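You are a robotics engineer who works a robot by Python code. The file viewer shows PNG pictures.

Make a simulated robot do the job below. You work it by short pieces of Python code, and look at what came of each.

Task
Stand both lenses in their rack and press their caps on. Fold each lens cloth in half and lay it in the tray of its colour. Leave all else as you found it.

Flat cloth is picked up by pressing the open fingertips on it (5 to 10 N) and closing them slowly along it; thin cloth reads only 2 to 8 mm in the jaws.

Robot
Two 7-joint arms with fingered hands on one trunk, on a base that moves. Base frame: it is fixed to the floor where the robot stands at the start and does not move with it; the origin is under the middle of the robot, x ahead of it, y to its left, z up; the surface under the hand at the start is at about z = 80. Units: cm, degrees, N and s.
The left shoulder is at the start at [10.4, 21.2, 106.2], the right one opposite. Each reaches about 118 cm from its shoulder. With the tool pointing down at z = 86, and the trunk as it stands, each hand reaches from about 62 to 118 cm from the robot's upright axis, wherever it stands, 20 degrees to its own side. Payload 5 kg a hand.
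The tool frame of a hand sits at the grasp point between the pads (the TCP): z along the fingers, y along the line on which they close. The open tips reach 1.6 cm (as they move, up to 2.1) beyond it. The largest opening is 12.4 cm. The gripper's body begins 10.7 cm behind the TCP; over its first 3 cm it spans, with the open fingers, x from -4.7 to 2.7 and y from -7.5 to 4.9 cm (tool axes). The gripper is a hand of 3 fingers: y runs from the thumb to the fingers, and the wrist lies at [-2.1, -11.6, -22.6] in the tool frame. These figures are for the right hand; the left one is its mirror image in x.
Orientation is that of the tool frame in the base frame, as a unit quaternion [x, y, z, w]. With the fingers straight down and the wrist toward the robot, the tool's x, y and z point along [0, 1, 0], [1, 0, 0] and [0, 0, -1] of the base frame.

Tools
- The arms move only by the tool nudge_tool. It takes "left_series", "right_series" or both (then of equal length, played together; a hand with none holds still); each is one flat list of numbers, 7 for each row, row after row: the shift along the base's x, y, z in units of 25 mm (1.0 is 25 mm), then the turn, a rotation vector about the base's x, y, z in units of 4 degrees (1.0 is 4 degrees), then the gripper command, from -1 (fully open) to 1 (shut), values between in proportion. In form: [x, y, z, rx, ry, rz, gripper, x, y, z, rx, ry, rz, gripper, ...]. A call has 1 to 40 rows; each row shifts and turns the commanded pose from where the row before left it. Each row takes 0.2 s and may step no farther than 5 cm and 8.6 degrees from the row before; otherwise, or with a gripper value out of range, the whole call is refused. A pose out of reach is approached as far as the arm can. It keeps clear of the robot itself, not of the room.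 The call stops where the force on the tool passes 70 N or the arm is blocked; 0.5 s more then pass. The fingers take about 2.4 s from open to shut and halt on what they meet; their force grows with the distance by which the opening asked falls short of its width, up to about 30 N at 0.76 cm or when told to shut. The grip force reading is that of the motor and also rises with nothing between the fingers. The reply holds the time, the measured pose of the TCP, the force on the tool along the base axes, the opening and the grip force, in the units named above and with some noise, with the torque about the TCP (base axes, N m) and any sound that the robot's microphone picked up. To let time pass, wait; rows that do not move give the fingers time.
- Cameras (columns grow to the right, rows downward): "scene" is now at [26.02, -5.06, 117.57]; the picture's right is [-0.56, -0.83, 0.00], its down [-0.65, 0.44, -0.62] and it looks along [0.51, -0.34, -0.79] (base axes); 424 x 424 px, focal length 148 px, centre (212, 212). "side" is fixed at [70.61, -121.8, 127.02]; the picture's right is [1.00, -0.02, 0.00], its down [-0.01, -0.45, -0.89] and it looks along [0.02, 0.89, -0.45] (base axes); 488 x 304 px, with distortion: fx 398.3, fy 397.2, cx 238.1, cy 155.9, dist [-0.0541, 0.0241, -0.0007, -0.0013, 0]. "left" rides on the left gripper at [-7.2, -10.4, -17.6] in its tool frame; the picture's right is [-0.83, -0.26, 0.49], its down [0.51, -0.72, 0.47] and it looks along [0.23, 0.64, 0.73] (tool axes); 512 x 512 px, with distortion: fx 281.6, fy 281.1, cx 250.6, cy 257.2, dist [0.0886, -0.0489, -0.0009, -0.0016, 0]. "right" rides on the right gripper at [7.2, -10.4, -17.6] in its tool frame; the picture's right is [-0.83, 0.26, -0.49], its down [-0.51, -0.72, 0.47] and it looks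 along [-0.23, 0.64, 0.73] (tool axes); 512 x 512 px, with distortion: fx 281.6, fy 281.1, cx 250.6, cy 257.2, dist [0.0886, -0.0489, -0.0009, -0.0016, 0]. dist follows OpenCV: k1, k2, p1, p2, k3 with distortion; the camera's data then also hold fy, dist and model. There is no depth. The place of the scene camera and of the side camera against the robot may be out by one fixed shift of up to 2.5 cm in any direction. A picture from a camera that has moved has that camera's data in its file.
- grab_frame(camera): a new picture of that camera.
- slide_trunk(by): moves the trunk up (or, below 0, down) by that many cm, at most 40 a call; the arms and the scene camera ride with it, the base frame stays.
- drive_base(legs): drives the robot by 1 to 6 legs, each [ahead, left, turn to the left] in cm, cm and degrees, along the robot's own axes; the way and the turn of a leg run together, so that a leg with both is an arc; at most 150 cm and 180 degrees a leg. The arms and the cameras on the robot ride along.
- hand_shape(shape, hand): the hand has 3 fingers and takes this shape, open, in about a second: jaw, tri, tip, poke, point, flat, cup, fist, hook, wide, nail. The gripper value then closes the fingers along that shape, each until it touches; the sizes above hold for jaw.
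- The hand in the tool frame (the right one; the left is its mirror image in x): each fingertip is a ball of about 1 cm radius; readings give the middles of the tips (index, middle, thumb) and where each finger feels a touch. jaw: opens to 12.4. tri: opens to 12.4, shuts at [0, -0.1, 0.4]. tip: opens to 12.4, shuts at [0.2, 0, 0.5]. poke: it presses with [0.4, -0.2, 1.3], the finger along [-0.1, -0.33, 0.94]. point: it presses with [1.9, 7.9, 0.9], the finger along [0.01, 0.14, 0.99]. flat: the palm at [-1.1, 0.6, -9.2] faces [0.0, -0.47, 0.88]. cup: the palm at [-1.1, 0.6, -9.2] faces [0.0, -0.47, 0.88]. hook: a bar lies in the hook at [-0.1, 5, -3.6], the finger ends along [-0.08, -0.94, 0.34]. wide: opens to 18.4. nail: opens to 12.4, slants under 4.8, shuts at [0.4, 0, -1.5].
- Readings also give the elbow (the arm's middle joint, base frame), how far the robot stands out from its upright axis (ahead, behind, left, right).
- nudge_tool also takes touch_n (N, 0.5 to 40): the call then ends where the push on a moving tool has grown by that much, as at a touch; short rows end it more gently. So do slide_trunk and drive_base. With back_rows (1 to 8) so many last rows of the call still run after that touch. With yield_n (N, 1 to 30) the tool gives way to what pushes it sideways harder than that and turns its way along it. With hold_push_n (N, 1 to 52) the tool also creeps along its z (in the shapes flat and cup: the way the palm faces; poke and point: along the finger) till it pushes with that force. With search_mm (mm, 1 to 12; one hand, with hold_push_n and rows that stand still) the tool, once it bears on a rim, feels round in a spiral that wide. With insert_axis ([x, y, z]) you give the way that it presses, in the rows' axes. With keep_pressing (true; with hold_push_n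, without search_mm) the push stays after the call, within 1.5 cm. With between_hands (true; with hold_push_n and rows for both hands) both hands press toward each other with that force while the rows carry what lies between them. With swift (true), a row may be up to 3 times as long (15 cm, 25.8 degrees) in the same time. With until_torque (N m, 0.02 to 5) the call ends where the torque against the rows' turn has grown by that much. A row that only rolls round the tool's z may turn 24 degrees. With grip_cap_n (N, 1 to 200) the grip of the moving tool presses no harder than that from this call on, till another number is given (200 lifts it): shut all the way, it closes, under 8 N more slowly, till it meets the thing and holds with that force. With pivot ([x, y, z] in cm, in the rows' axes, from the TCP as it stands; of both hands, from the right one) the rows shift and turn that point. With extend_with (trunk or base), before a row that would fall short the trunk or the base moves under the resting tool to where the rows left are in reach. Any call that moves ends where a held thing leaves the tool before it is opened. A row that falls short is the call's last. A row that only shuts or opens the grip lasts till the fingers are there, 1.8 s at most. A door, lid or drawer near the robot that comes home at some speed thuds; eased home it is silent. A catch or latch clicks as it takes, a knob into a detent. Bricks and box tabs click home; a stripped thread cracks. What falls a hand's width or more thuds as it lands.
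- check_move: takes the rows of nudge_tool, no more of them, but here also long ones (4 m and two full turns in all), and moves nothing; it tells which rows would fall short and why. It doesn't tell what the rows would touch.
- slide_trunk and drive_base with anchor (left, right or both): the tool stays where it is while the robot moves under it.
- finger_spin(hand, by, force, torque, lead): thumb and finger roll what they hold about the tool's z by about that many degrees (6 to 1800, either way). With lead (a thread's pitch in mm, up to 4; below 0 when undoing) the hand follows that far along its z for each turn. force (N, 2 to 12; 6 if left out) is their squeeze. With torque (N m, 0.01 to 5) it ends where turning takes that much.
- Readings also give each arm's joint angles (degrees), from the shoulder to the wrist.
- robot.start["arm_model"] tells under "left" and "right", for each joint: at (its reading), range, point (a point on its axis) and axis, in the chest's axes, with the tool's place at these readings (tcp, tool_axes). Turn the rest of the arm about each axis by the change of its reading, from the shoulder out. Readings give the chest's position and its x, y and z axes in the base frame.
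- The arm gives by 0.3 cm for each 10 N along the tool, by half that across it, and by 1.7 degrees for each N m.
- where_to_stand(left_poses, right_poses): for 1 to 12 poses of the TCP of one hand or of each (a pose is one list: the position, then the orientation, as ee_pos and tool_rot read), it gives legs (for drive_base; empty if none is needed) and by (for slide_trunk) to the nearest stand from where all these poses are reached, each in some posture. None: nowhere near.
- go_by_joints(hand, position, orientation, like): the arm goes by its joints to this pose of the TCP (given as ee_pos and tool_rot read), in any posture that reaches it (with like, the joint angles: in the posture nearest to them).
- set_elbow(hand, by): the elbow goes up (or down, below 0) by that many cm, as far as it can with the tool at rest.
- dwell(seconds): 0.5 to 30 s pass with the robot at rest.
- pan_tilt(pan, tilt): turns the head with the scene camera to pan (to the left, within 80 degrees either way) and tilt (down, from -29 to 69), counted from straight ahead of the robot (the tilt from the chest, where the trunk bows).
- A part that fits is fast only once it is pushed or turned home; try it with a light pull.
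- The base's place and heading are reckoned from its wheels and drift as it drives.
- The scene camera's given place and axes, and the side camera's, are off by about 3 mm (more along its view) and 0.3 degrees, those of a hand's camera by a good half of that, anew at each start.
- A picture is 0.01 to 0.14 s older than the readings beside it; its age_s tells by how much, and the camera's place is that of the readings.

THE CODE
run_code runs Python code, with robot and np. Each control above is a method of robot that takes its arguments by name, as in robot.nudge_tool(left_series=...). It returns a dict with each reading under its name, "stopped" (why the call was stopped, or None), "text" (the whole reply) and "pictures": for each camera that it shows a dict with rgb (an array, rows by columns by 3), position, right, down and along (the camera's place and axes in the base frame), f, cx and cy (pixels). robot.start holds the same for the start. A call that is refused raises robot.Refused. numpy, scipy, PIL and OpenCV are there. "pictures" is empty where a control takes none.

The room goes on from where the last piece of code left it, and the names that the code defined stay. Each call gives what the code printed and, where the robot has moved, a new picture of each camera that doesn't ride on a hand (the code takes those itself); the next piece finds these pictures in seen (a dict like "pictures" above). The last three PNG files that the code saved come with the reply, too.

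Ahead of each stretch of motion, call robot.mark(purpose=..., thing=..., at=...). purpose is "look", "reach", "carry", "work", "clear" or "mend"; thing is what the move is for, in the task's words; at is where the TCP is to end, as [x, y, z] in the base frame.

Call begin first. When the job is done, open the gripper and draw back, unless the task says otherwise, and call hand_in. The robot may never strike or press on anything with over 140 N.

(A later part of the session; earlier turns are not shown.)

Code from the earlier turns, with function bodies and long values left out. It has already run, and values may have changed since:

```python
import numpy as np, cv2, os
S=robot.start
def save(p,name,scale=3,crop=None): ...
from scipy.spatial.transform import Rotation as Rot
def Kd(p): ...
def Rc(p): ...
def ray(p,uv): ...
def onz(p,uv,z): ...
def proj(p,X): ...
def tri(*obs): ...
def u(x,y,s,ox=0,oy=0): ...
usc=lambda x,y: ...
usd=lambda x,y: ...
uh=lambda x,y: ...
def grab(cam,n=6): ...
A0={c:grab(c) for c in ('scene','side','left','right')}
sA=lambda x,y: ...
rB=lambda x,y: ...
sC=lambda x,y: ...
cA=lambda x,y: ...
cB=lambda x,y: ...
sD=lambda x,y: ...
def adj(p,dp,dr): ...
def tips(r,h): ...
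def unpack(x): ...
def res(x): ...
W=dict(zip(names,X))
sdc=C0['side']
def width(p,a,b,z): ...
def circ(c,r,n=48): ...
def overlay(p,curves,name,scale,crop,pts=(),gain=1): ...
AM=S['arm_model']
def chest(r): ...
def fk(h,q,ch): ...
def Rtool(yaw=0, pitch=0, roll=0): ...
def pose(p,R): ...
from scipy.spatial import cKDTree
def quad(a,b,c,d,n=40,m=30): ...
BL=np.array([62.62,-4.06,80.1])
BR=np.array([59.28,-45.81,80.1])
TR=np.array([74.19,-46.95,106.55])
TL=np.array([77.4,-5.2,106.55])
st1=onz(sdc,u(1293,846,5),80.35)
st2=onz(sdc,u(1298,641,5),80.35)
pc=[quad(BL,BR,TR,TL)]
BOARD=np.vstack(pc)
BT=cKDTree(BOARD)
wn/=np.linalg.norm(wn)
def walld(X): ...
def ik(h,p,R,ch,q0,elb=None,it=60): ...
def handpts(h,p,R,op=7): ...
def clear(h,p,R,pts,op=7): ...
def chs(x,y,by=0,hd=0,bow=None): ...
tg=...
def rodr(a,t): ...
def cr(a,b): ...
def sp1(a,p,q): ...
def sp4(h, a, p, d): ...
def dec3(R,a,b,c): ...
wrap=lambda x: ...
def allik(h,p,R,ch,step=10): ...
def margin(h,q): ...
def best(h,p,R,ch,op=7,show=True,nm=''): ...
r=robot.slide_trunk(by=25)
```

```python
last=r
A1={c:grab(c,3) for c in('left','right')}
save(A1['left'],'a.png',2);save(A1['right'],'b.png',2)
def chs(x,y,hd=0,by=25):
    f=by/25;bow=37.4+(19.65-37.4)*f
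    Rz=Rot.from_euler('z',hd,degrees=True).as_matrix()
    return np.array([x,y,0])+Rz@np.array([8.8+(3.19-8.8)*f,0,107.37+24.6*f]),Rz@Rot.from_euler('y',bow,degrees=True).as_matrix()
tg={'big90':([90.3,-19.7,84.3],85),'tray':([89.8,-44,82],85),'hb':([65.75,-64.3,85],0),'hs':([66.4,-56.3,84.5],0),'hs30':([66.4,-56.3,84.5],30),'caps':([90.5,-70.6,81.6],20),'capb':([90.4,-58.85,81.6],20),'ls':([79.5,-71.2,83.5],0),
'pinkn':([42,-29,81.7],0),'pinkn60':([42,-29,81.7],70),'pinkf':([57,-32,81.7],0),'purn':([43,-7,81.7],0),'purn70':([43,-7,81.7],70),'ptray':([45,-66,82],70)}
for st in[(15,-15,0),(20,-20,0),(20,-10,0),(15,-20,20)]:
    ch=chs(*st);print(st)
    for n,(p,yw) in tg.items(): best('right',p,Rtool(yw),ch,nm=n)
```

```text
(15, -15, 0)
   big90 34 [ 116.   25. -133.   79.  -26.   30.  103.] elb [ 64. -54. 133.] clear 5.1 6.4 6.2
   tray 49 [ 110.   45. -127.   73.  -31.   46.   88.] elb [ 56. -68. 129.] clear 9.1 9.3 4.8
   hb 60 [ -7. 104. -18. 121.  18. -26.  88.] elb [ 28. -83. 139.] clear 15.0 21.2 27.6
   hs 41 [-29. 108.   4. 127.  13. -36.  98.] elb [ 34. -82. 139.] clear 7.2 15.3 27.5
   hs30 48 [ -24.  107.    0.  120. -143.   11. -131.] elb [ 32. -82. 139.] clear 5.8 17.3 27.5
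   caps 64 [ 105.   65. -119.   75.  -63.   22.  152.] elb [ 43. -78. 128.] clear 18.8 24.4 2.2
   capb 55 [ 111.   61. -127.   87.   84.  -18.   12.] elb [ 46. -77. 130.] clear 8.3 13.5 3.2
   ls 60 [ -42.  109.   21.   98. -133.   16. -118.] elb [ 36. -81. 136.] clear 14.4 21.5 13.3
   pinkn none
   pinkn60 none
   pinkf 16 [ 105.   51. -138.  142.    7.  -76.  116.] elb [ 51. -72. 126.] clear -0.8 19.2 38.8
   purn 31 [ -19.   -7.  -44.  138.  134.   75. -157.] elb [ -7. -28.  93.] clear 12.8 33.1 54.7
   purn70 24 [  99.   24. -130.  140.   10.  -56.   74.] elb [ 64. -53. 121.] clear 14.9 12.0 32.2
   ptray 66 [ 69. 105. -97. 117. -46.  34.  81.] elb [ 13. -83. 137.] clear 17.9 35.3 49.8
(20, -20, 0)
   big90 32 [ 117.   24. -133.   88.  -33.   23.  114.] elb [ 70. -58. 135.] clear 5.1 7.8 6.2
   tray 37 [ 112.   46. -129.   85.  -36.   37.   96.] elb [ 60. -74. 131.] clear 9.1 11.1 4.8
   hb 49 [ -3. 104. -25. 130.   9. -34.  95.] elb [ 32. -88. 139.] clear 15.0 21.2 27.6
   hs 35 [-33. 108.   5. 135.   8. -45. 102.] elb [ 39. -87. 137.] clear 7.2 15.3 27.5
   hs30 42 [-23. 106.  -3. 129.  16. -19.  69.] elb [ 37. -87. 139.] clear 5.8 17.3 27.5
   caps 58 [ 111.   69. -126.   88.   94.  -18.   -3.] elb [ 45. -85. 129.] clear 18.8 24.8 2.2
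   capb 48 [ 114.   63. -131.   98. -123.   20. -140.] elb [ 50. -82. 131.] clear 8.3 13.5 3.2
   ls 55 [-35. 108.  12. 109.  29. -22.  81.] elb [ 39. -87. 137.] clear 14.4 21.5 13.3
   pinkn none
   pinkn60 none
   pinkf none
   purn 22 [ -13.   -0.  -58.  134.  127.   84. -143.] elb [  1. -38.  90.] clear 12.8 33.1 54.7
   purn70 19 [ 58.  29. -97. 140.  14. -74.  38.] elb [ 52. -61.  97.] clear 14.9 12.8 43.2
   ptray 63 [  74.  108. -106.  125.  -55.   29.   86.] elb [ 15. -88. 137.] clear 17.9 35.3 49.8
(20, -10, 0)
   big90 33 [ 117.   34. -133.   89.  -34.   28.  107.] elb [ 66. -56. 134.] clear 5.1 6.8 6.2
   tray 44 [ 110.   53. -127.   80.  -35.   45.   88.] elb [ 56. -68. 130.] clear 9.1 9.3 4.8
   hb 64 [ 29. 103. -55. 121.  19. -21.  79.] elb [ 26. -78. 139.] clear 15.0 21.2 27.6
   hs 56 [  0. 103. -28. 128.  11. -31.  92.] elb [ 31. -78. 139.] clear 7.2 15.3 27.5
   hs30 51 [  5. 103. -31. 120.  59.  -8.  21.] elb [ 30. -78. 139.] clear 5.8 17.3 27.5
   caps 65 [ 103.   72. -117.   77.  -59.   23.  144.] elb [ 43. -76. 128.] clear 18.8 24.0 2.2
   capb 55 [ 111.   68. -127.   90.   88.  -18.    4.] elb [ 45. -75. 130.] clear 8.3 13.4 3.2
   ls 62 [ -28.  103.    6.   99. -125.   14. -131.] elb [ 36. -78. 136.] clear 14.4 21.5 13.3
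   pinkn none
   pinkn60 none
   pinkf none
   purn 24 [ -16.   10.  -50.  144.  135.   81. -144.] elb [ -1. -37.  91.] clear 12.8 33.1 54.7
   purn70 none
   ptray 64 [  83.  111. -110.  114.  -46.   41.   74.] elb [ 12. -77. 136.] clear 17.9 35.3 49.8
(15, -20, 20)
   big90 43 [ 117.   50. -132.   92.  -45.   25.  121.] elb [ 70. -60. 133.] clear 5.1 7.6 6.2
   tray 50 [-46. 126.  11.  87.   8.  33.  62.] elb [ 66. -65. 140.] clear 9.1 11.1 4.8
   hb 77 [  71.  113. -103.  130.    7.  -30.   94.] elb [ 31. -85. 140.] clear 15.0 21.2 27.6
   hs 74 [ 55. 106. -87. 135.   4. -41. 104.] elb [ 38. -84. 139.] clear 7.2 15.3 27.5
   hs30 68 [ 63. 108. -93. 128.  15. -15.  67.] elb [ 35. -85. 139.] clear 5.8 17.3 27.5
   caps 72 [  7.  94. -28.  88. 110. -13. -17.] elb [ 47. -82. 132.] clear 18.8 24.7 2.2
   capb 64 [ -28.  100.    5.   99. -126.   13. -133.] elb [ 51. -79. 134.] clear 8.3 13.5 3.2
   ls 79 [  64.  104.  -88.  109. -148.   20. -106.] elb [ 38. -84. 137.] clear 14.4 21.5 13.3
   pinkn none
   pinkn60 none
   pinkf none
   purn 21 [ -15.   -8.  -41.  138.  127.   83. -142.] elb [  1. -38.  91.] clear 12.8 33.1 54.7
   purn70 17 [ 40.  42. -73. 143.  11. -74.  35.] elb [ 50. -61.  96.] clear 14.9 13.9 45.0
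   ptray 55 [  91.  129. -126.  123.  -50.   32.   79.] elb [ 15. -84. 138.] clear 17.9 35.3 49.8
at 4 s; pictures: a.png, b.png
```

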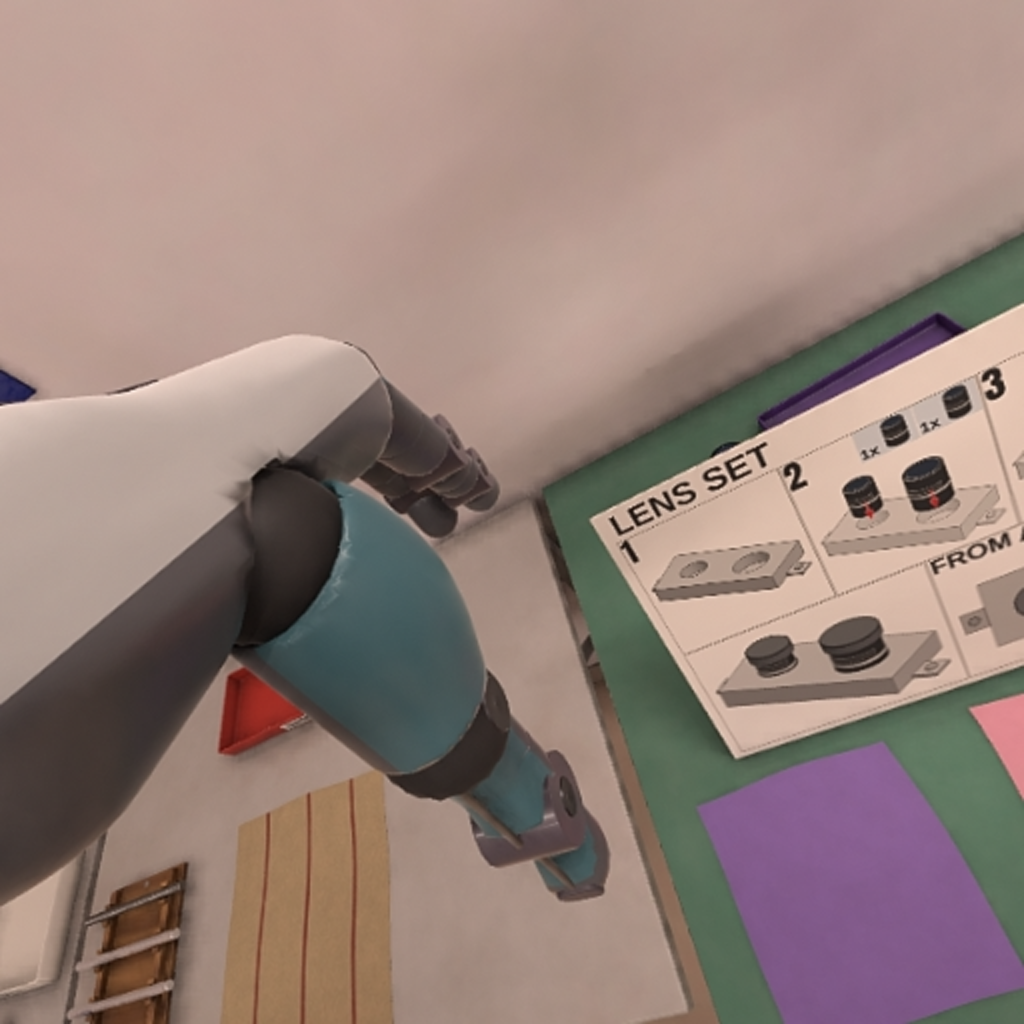

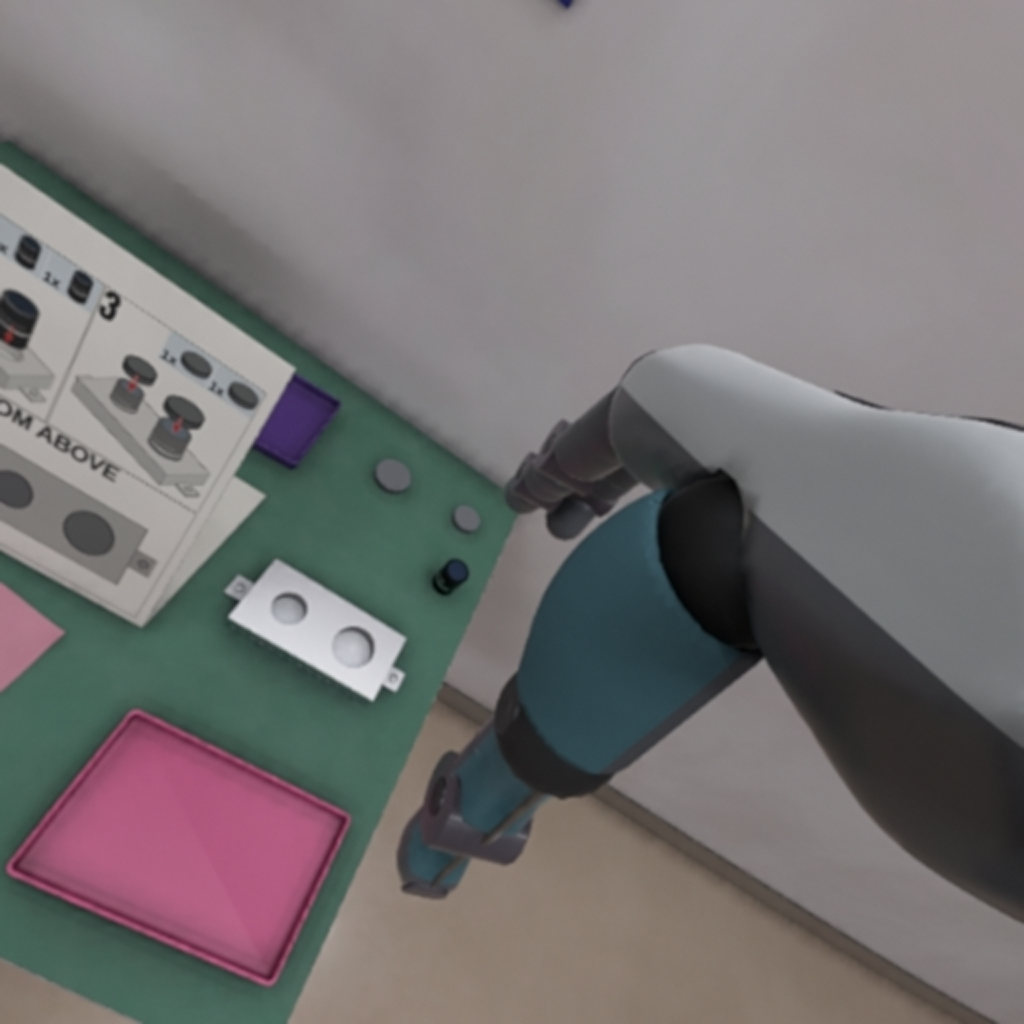

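```python
r=robot.drive_base(legs=[[17,-13,0]]);last=r
print(r['text'])
A2={c:grab(c,3) for c in('left','right')}
save(A2['left'],'a.png',2);save(A2['right'],'b.png',2)
```

```text
clock: 6.2
left_ee_pos: [76.64, -16.29, 127.51]
left_tool_rot: [0.708, 0.706, 0.0, 0.0]
left_force: [0.7, -0.1, 0.8]
left_wrist_torque: [-0.01, 0.01, 0.01]
left_gripper_width: 12.37
left_finger_force: 0.1
left_shape: jaw
left_fingertips: [[-0.88, 7.1, 0.38], [1.56, 7.2, 0.53], [-0.03, -7.24, 0.22]]
left_joint angles: [104.7, 24.8, -59.2, 120.1, 60.0, -115.2, 78.0]
left_elbow: [66.29, 25.03, 129.18]
right_ee_pos: [67.62, -76.71, 125.34]
right_tool_rot: [0.708, 0.706, 0.0, 0.0]
right_force: [0.1, -0.3, 0.0]
right_wrist_torque: [-0.03, -0.01, -0.01]
right_gripper_width: 12.36
right_finger_force: 0.2
right_shape: jaw
right_fingertips: [[0.87, 7.08, 0.38], [-1.58, 7.22, 0.45], [-0.05, -7.13, 0.17]]
right_joint angles: [24.2, 146.6, -39.5, 110.4, -2.5, 24.5, 132.5]
right_elbow: [21.42, -62.81, 169.91]
trunk travel left (down, up): [-50.0, 6.4]
robot x, y, heading: [16.63, -13.95, -0.4]
stands out: [69.6, 26.0, 47.2, 73.1]
chest position: [19.76, -13.25, 131.91]
chest axes: [[0.9421, -0.0012, -0.3354], [0.0013, 1.0, 0.0001], [0.3354, -0.0005, 0.9421]]
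head pan, tilt: [-34.0, 52.0]
at 6 s; pictures: scene, side, a.png, b.png
```

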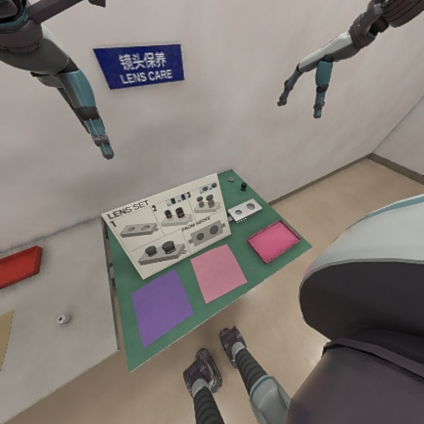

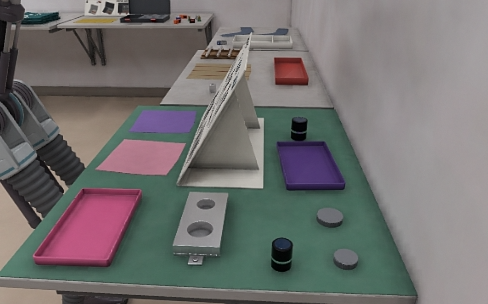

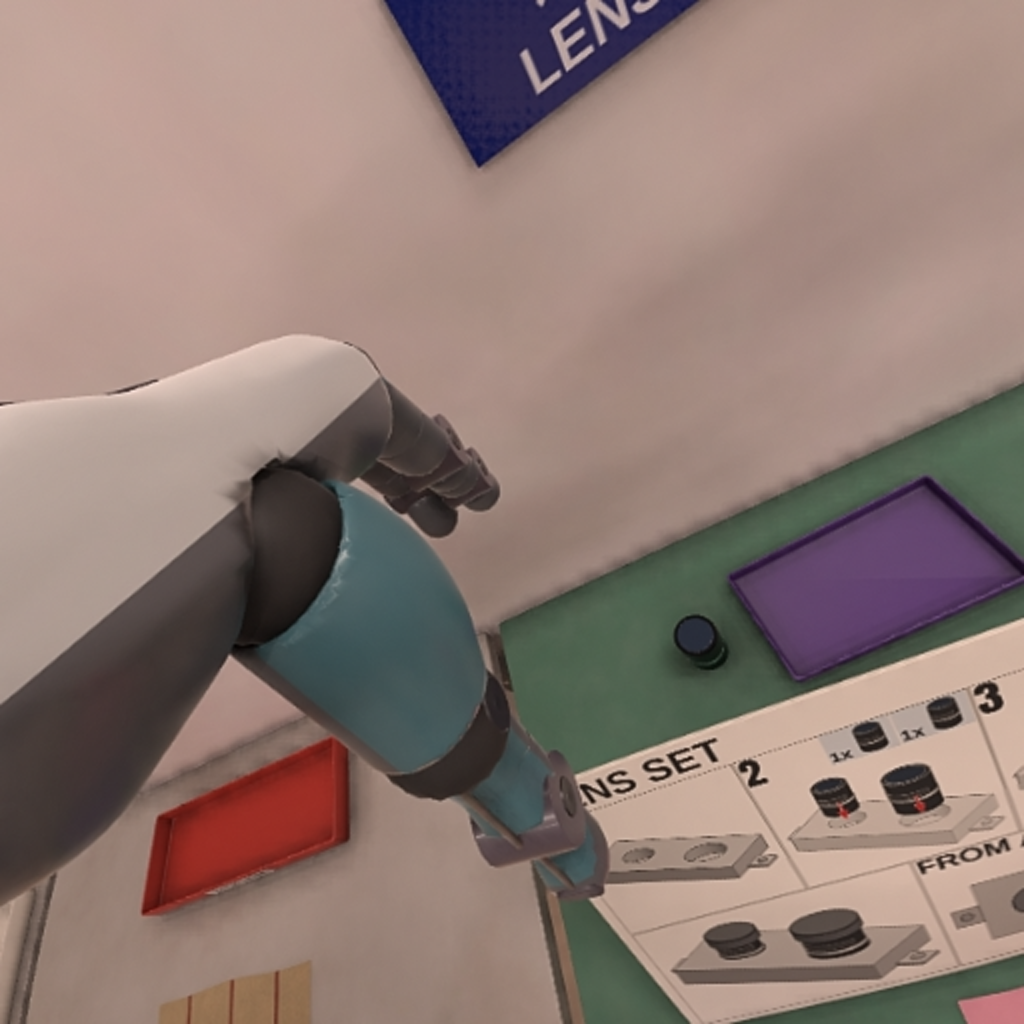

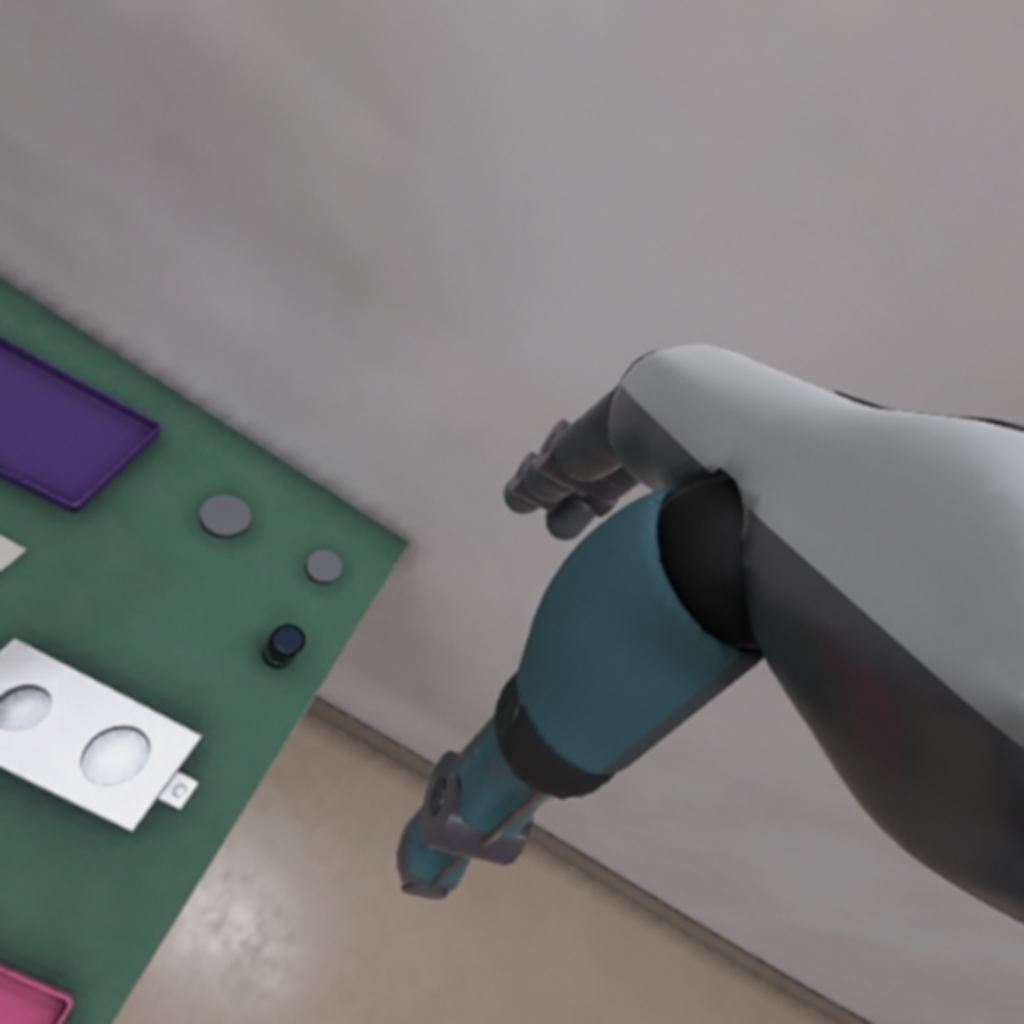

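```python
for n,uv,z in[('capb',(225,514),81.15),('caps',(324,566),81.15),('ls',(287,641),84.5),('hb',(115,756),82.45),('rk3',(201,736),82.45),('rk4',(133,831),82.45),('rk2',(16,640),82.45),('bbase',(27,551),80.4)]:
    print(n,onz(A2['right'],uh(*uv),z),W[n],onz(A2['right'],uh(*uv),z)-W[n])
for n,uv,z in[('capb',(393,475),81.15),('caps',(467,518),81.15),('ls',(456,572),84.5),('hb',(353,647),82.45),('hs',(289,608),82.45),('rk3',(406,638),82.45),('rk4',(373,701),82.45)]:
    print('A1',n,onz(A1['right'],uh(*uv),z)-W[n])
print('lb',onz(A2['left'],uh(695,635),85.5))
print([onz(A2['left'],uh(*q),81.8) for q in[(729,577),(928,476),(798,679)]])
print(A2['right']['position'],A2['right']['along'],A2['right']['right'])
```

```text
capb [ 90.09 -58.77  81.15] [ 90.39 -58.85  81.17] [-0.3   0.07 -0.02]
caps [ 90.05 -70.76  81.15] [ 90.47 -70.65  81.14] [-0.42 -0.11  0.01]
ls [ 79.09 -71.4   84.5 ] [ 79.52 -71.43  84.57] [-0.43  0.03 -0.07]
hb [ 65.31 -64.34  82.45] [ 65.75 -64.29  82.44] [-0.44 -0.05  0.01]
rk3 [ 69.02 -69.29  82.45] [ 69.38 -69.34  82.45] [-0.36  0.04  0.  ]
rk4 [ 61.11 -68.77  82.45] [ 61.45 -68.73  82.44] [-0.35 -0.04  0.01]
rk2 [ 70.31 -52.61  82.45] [ 70.75 -52.39  82.45] [-0.44 -0.22 -0.  ]
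bbase [ 77.88 -47.46  80.4 ] [ 78.31 -47.3   80.43] [-0.43 -0.16 -0.03]
A1 capb [ 0.2   0.09 -0.02]
A1 caps [ 0.29 -0.07  0.01]
A1 ls [ 0.07  0.13 -0.07]
A1 hb [0.12 0.09 0.01]
A1 hs [0.21 0.05 0.  ]
A1 rk3 [0.23 0.11 0.  ]
A1 rk4 [0.18 0.05 0.01]
lb [ 89.93 -20.02  85.5 ]
[array([ 95.6 , -26.23,  81.8 ]), array([ 95.61, -47.81,  81.8 ]), array([ 83.06, -26.26,  81.8 ])]
[ 57.1  -69.55 142.97] [ 0.64 -0.23 -0.73] [ 0.26 -0.83  0.49]
at 6 s; pictures: none, as the robot has not moved
```

```python
G=lambda op:float(np.clip(1-2*op/12.4,-1,1))
CMD={}
def meas(h,r=None):
    r=r or last;return np.array(r[h+'_ee_pos'],float),Rot.from_quat(r[h+'_tool_rot']).as_matrix()
def sync(h,op=None):
    p,R=meas(h);CMD[h]=[p,R,CMD[h][2] if op is None else op]
sync('right',12.4);sync('left',12.4)
def rows(h,wps,v=4.0,w=7.0,ease=True,blend=0,hold=0,start=None):
    """wps: list of (p,R,opening); returns flat rows and the last commanded state"""
    p0,R0_,o0=start or CMD[h];ps=[np.array(p0,float)];Rs=[R0_];os_=[o0]
    for p,R,o in wps:
        ps.append(ps[-1] if p is None else np.array(p,float));Rs.append(Rs[-1] if R is None else R);os_.append(os_[-1] if o is None else o)
    vs=np.broadcast_to(v,len(wps))
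    T=[0]
    for i in range(len(wps)):
        T.append(T[-1]+max(np.linalg.norm(ps[i+1]-ps[i])/vs[i],np.degrees(Rot.from_matrix(Rs[i+1]@Rs[i].T).magnitude())/w,abs(os_[i+1]-os_[i])/1.5,1e-3))
    from scipy.spatial.transform import Slerp
    sl=Slerp(T,Rot.from_matrix(np.array(Rs)));n=max(1,int(np.ceil(T[-1]-1e-6)))
    if ease and n>=3:
        d=np.r_[.4,.8,np.ones(n-2),.7,.3];ts=np.cumsum(d)/d.sum()*T[-1]
        if d.sum()<T[-1]: d=np.r_[.4,.8,np.ones(n-1),.7,.3];ts=np.cumsum(d)/d.sum()*T[-1]
    else: ts=np.arange(1,n+1)/n*T[-1]
    ts=np.minimum(ts,T[-1]);ps=np.array(ps)
    def at(t): return np.array([np.interp(t,T,ps[:,k]) for k in range(3)])
    out=[];pp,Rp=ps[0],Rs[0];path=[]
    for t in ts:
        b=min(blend,t,T[-1]-t)
        p=np.mean([at(t+x) for x in np.linspace(-b,b,9)],0) if b>0 else at(t)
        R=sl(t).as_matrix();o=np.interp(t,T,os_)
        out+=[*((p-pp)/2.5),*(np.degrees(Rot.from_matrix(R@Rp.T).as_rotvec())/4),G(o)];pp,Rp=p,R;path.append((p,R,o))
    out+=[0,0,0,0,0,0,G(os_[-1])]*hold
    rows.path=path
    return [float(x) for x in out],[ps[-1],Rs[-1],os_[-1]]
def brief(r,h='right'):
    p,R=meas(h,r);c=CMD[h]
    print('t',r['clock'],'stopped',r['stopped'],'| pos',p,'err',p-c[0],'roterr',np.degrees(Rot.from_matrix(R@c[1].T).as_rotvec()),'F',r[h+'_force'],'w',r[h+'_gripper_width'],'grip',r[h+'_finger_force'])
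    print('   q',r[h+'_joint angles'],'elbow',r[h+'_elbow'],'tips',r[h+'_fingertips'],'chest',r['chest position'])
    known=('clock','left_','right_','trunk travel','robot x','stands out','chest ','head pan')
    for l in r['text'].split('\n'):
        if not l.startswith(known) or 'touch' in l or 'mean' in l: print('   >',l)
def go(h,wps,v=4.0,w=7.0,ease=True,blend=0,hold=0,**kw):
    global last
    s,c=rows(h,wps,v,w,ease,blend,hold)
    r=robot.nudge_tool(**{h+'_series':s},**kw);last=r;CMD[h]=c;brief(r,h)
    if r['stopped'] or 'hold_push_n' in kw: sync(h)
    return r
def chk(h,wps,**kw):
    s,c=rows(h,wps,**kw);print(len(s)//7,'rows:',robot.check_move(**{h+'_series':s})['text'])
D1=np.array([-.35,-.03,0])
OFF=np.array([-.35,.1,0])
R1=Rtool(0)
ls=np.array([79.15,-71.35,84.5])
tp_=ls-R1@OFF;tp_[2]=91
chk('right',[(tp_,R1,6.5)])
robot.mark(purpose="reach",thing="small lens",at=[float(tp_[0]),float(tp_[1]),83.95])
go('right',[(tp_,R1,6.5)])
B1=grab('right',6);B1s=grab('side',2)
overlay(B1,[circ(ls,1.7),circ(ls-[0,0,4.45],1.7),circ(W['capb']+D1,2.5),circ(W['caps']+D1,2.02)],'a.png',3,(60,130,460,500),gain=1.4)
```

```text
12 rows: every row is in reach
right fingertips at the last pose, as now bent (base frame): [[86.1, -70.0, 90.5], [86.2, -72.5, 90.4], [71.8, -71.0, 90.7]]
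t 9.0 stopped None | pos [ 78.97 -70.87  90.87] err [-0.08  0.13 -0.13] roterr [ 0.    0.   -0.16] F [0.1, -0.5, -0.3] w 6.5 grip 0.1
   q [-20.7, 125.8, -11.3, 104.0, -9.3, -6.8, 134.3] elbow [42.06, -73.52, 150.05] tips [[0.83, 3.93, 0.55], [-1.45, 4.05, 0.49], [0.04, -4.36, 0.45]] chest [19.82, -13.36, 131.82]
   > right joints allow a turn about the tool's z of: [180.0, -360.0]
at 9 s; pictures: scene, side, a.png
```

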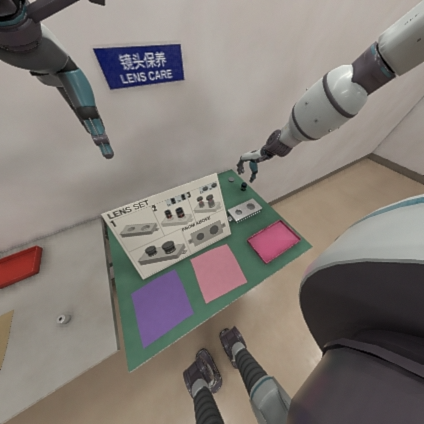

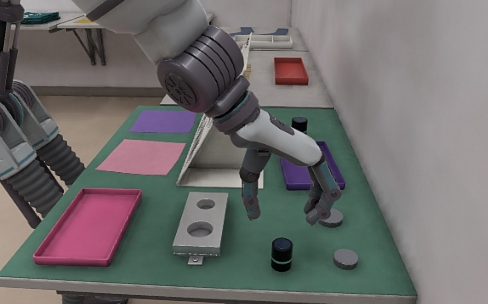

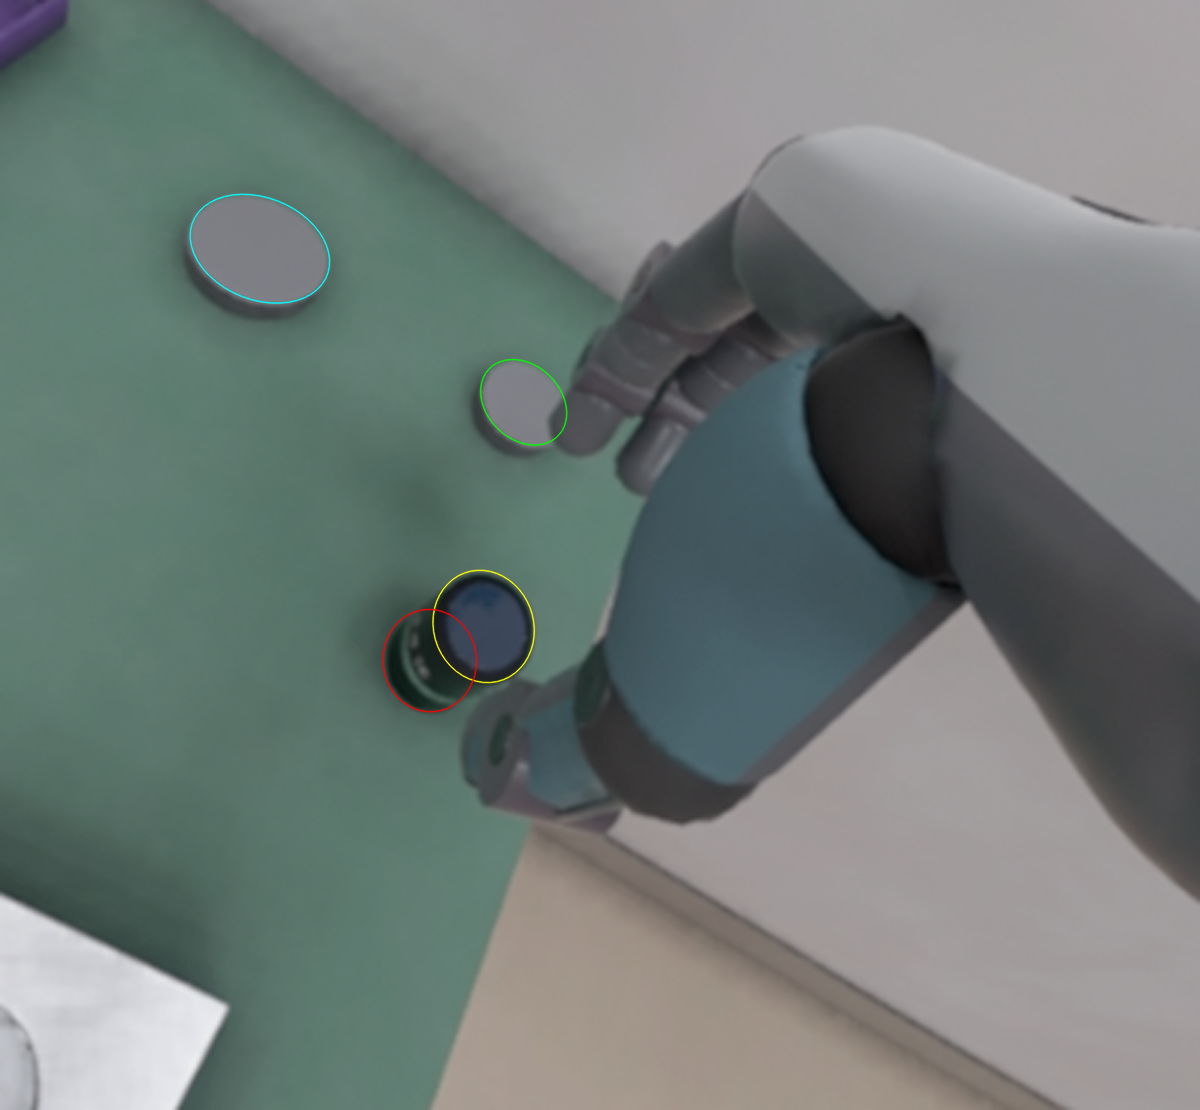

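```python
def camtool(pic,r,h='right'):
    p,R=meas(h,r);return R.T@(pic['position']-p),np.degrees(Rot.from_matrix(R.T@Rc(pic).T).as_rotvec())
print(camtool(A0['right'],S),camtool(B1,last))
print(robot.grab_frame(camera='right').keys())
go('right',[([79.15,-71.08,84.0],R1,5.6)],v=2.5)
r=go('right',[(None,None,0)],ease=False,grip_cap_n=14)
B2=grab('right',4);B2s=grab('side',4)
save(B2,'a.png',4,(130,200,400,450));save(B2s,'b.png',8,(220,170,350,290))
```

```text
(array([  7.08, -10.54, -17.82]), array([-31.75,  48.91, 144.11])) (array([  7.11, -10.52, -17.67]), array([-31.72,  48.73, 144.05]))
dict_keys(['stopped', 'text', 'taken', 'pictures'])
t 10.5 stopped None | pos [ 79.13 -71.07  83.89] err [-0.02  0.01 -0.11] roterr [ 0.    0.   -0.16] F [0.1, 0.2, -0.5] w 5.71 grip 0.1
   q [-32.4, 121.1, -2.5, 99.7, -10.2, -9.4, 131.2] elbow [43.16, -75.59, 143.36] tips [[0.84, 3.7, 0.43], [-1.52, 3.81, 0.53], [-0.04, -3.96, 0.33]] chest [19.84, -13.36, 131.81]
   > right joints allow a turn about the tool's z of: [180.0, -360.0]
t 13.2 stopped None | pos [ 79.11 -71.04  83.9 ] err [-0.04  0.04 -0.1 ] roterr [ 0.    0.   -0.16] F [-0.5, 0.1, -1.1] w 2.88 grip 10.5
   q [-32.3, 121.1, -2.4, 99.8, -10.2, -9.4, 131.2] elbow [43.16, -75.59, 143.36] tips [[0.84, 2.36, 0.4], [-1.51, 2.26, 0.41], [0.01, -2.45, 0.29]] chest [19.84, -13.34, 131.81]
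   > left_mean force: [0.04, -0.07, -0.06]
   > right_mean force: [0.0, -0.01, 0.04]
   > right_touch: [[0.41, 1.72, 0.53], [-1.18, 1.57, 0.4], [-0.07, -1.5, 0.26]]
   > right joints allow a turn about the tool's z of: [180.0, -360.0]
at 13 s; pictures: scene, side, a.png, b.png
```

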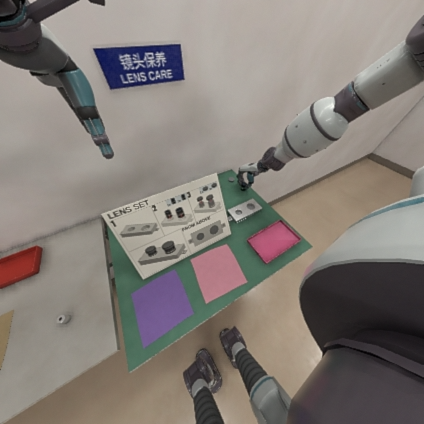

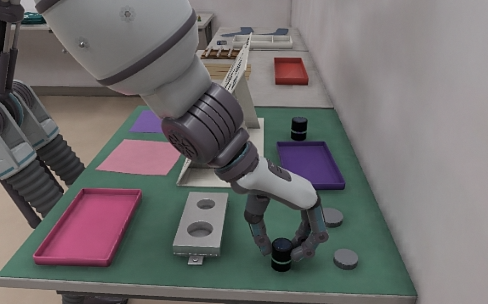

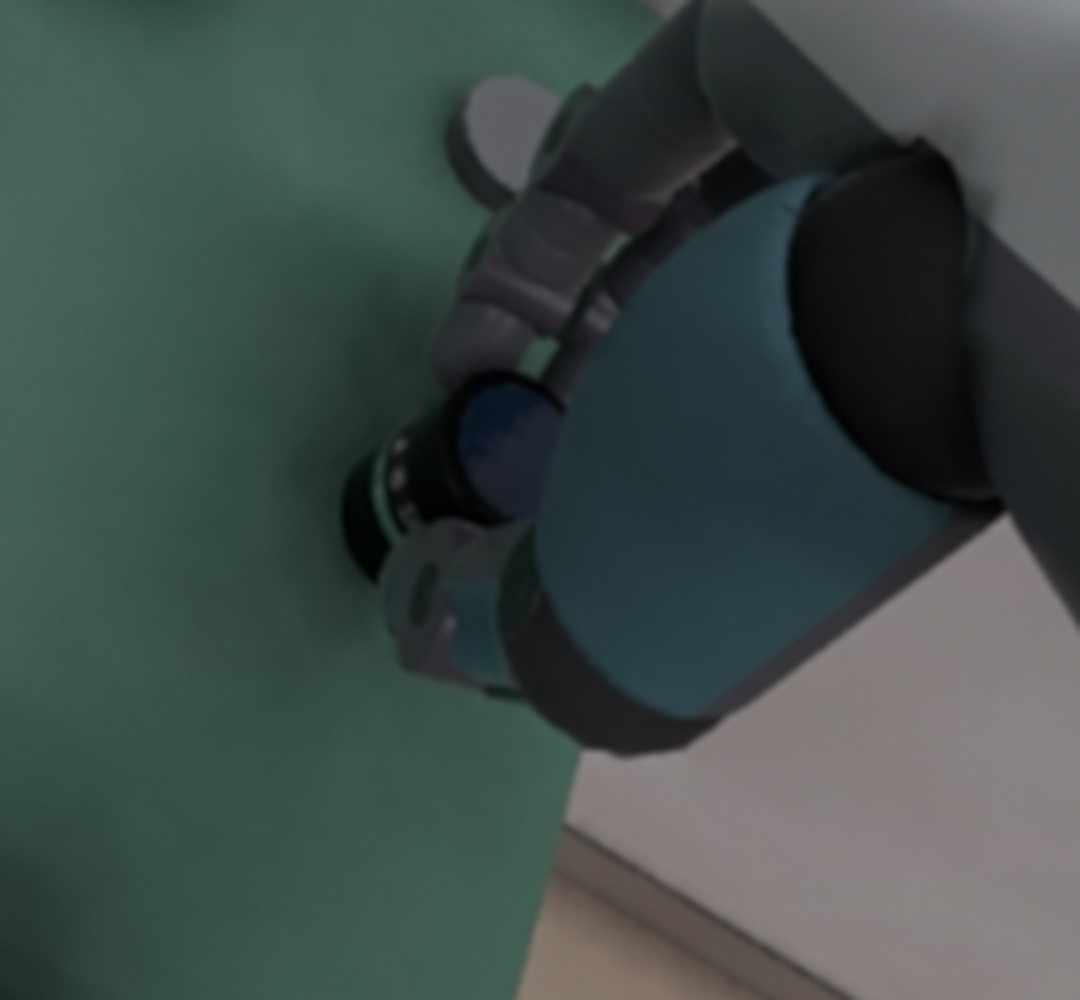

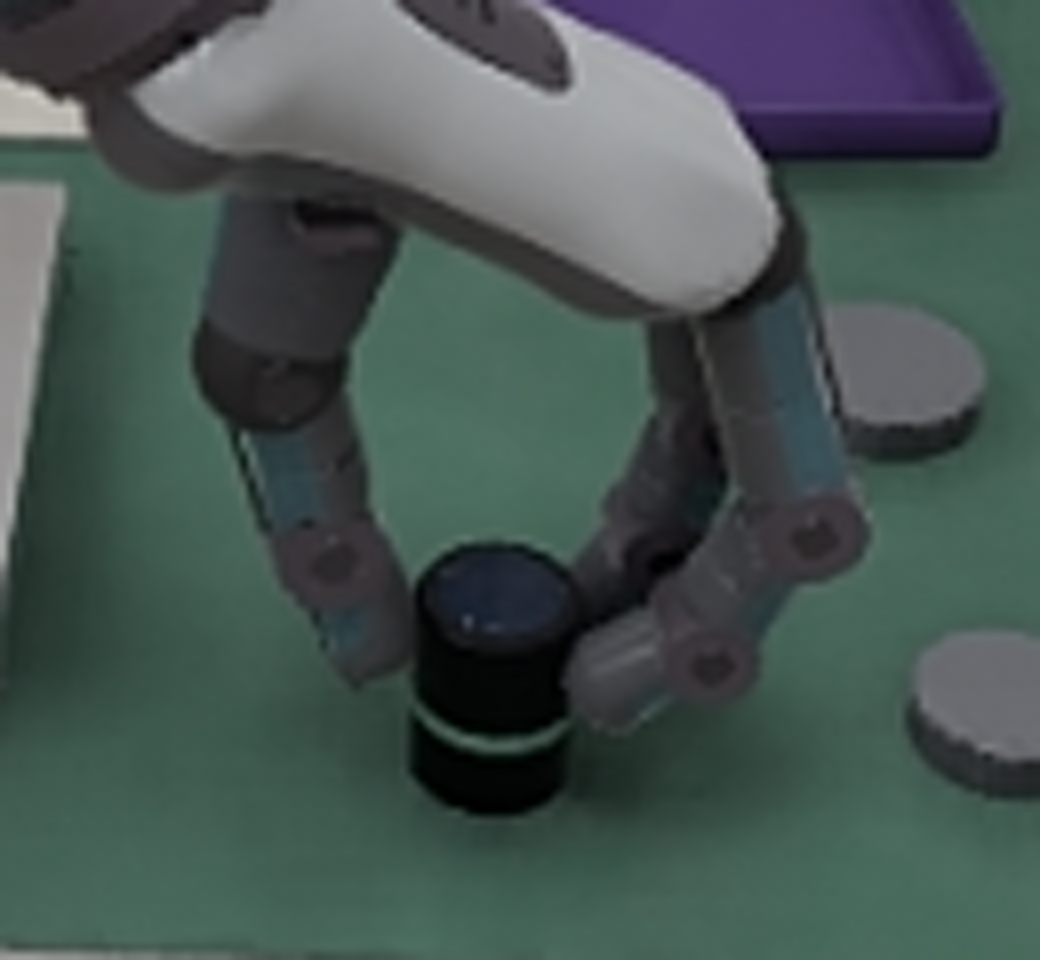

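```python
def c3(P_):
    P_=np.array(P_)[:,:2];A=2*(P_[1:]-P_[0]);b=(P_[1:]**2).sum(1)-(P_[0]**2).sum();c=np.linalg.solve(A,b);return c,np.linalg.norm(P_[0]-c)
print(c3(last['right_touch']),c3(last['right_fingertips']))
hs=W['hs']+D1;hb=W['hb']+D1
robot.mark(purpose="carry",thing="small lens",at=[65.85,-56.1,84.5])
go('right',[([79.1,-71.05,89.5],None,0),([65.85,-56.1,89.5],None,0),([65.85,-56.1,87.2],None,0)],v=[2,3,1.5],blend=.8)
B3=grab('right',4);B3s=grab('side',6)
def side_adj(p):
    q=dict(sdc);q['rgb']=p['rgb'];return q
p,R=meas('right');cc=c3(last['right_touch'])[0];lc=p+R@np.r_[cc,3.85];print('lens bottom',lc,'hole',hs)
overlay(B3,[circ(hs,1.82),circ(lc,1.7),circ(lc+[0,0,4.45],1.7),circ(hb,2.33)],'a.png',6,(130,270,330,460),gain=1.3)
overlay(side_adj(B3s),[circ(W['hs'],1.82),circ(lc-D1,1.7),circ(lc-D1+[0,0,4.45],1.7)],'b.png',12,(165,150,255,245),gain=1.3)
```

```text
(array([-0.25,  0.17]), np.float64(1.6812599753486817)) (array([-0.24,  0.07]), np.float64(2.5320323472532484))
t 16.3 stopped None | pos [ 65.86 -56.3   87.21] err [ 0.01 -0.2   0.01] roterr [-0.08 -0.08 -0.16] F [-0.5, 0.2, -1.5] w 2.57 grip 14.5
   q [-21.6, 126.4, -14.2, 129.6, -8.8, -33.1, 132.7] elbow [42.71, -73.74, 149.52] tips [[0.82, 2.18, 0.5], [-1.47, 2.23, 0.37], [0.12, -2.34, 0.31]] chest [19.84, -13.34, 131.78]
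   > right_touch: [[0.4, 1.78, 0.45], [-1.14, 1.48, 0.48], [-0.03, -1.5, 0.41]]
   > right joints allow a turn about the tool's z of: [100.0, -330.0]
lens bottom [ 66.04 -56.39  83.36] hole [ 66.01 -56.35  82.45]
at 16 s; pictures: scene, side, a.png, b.png
```

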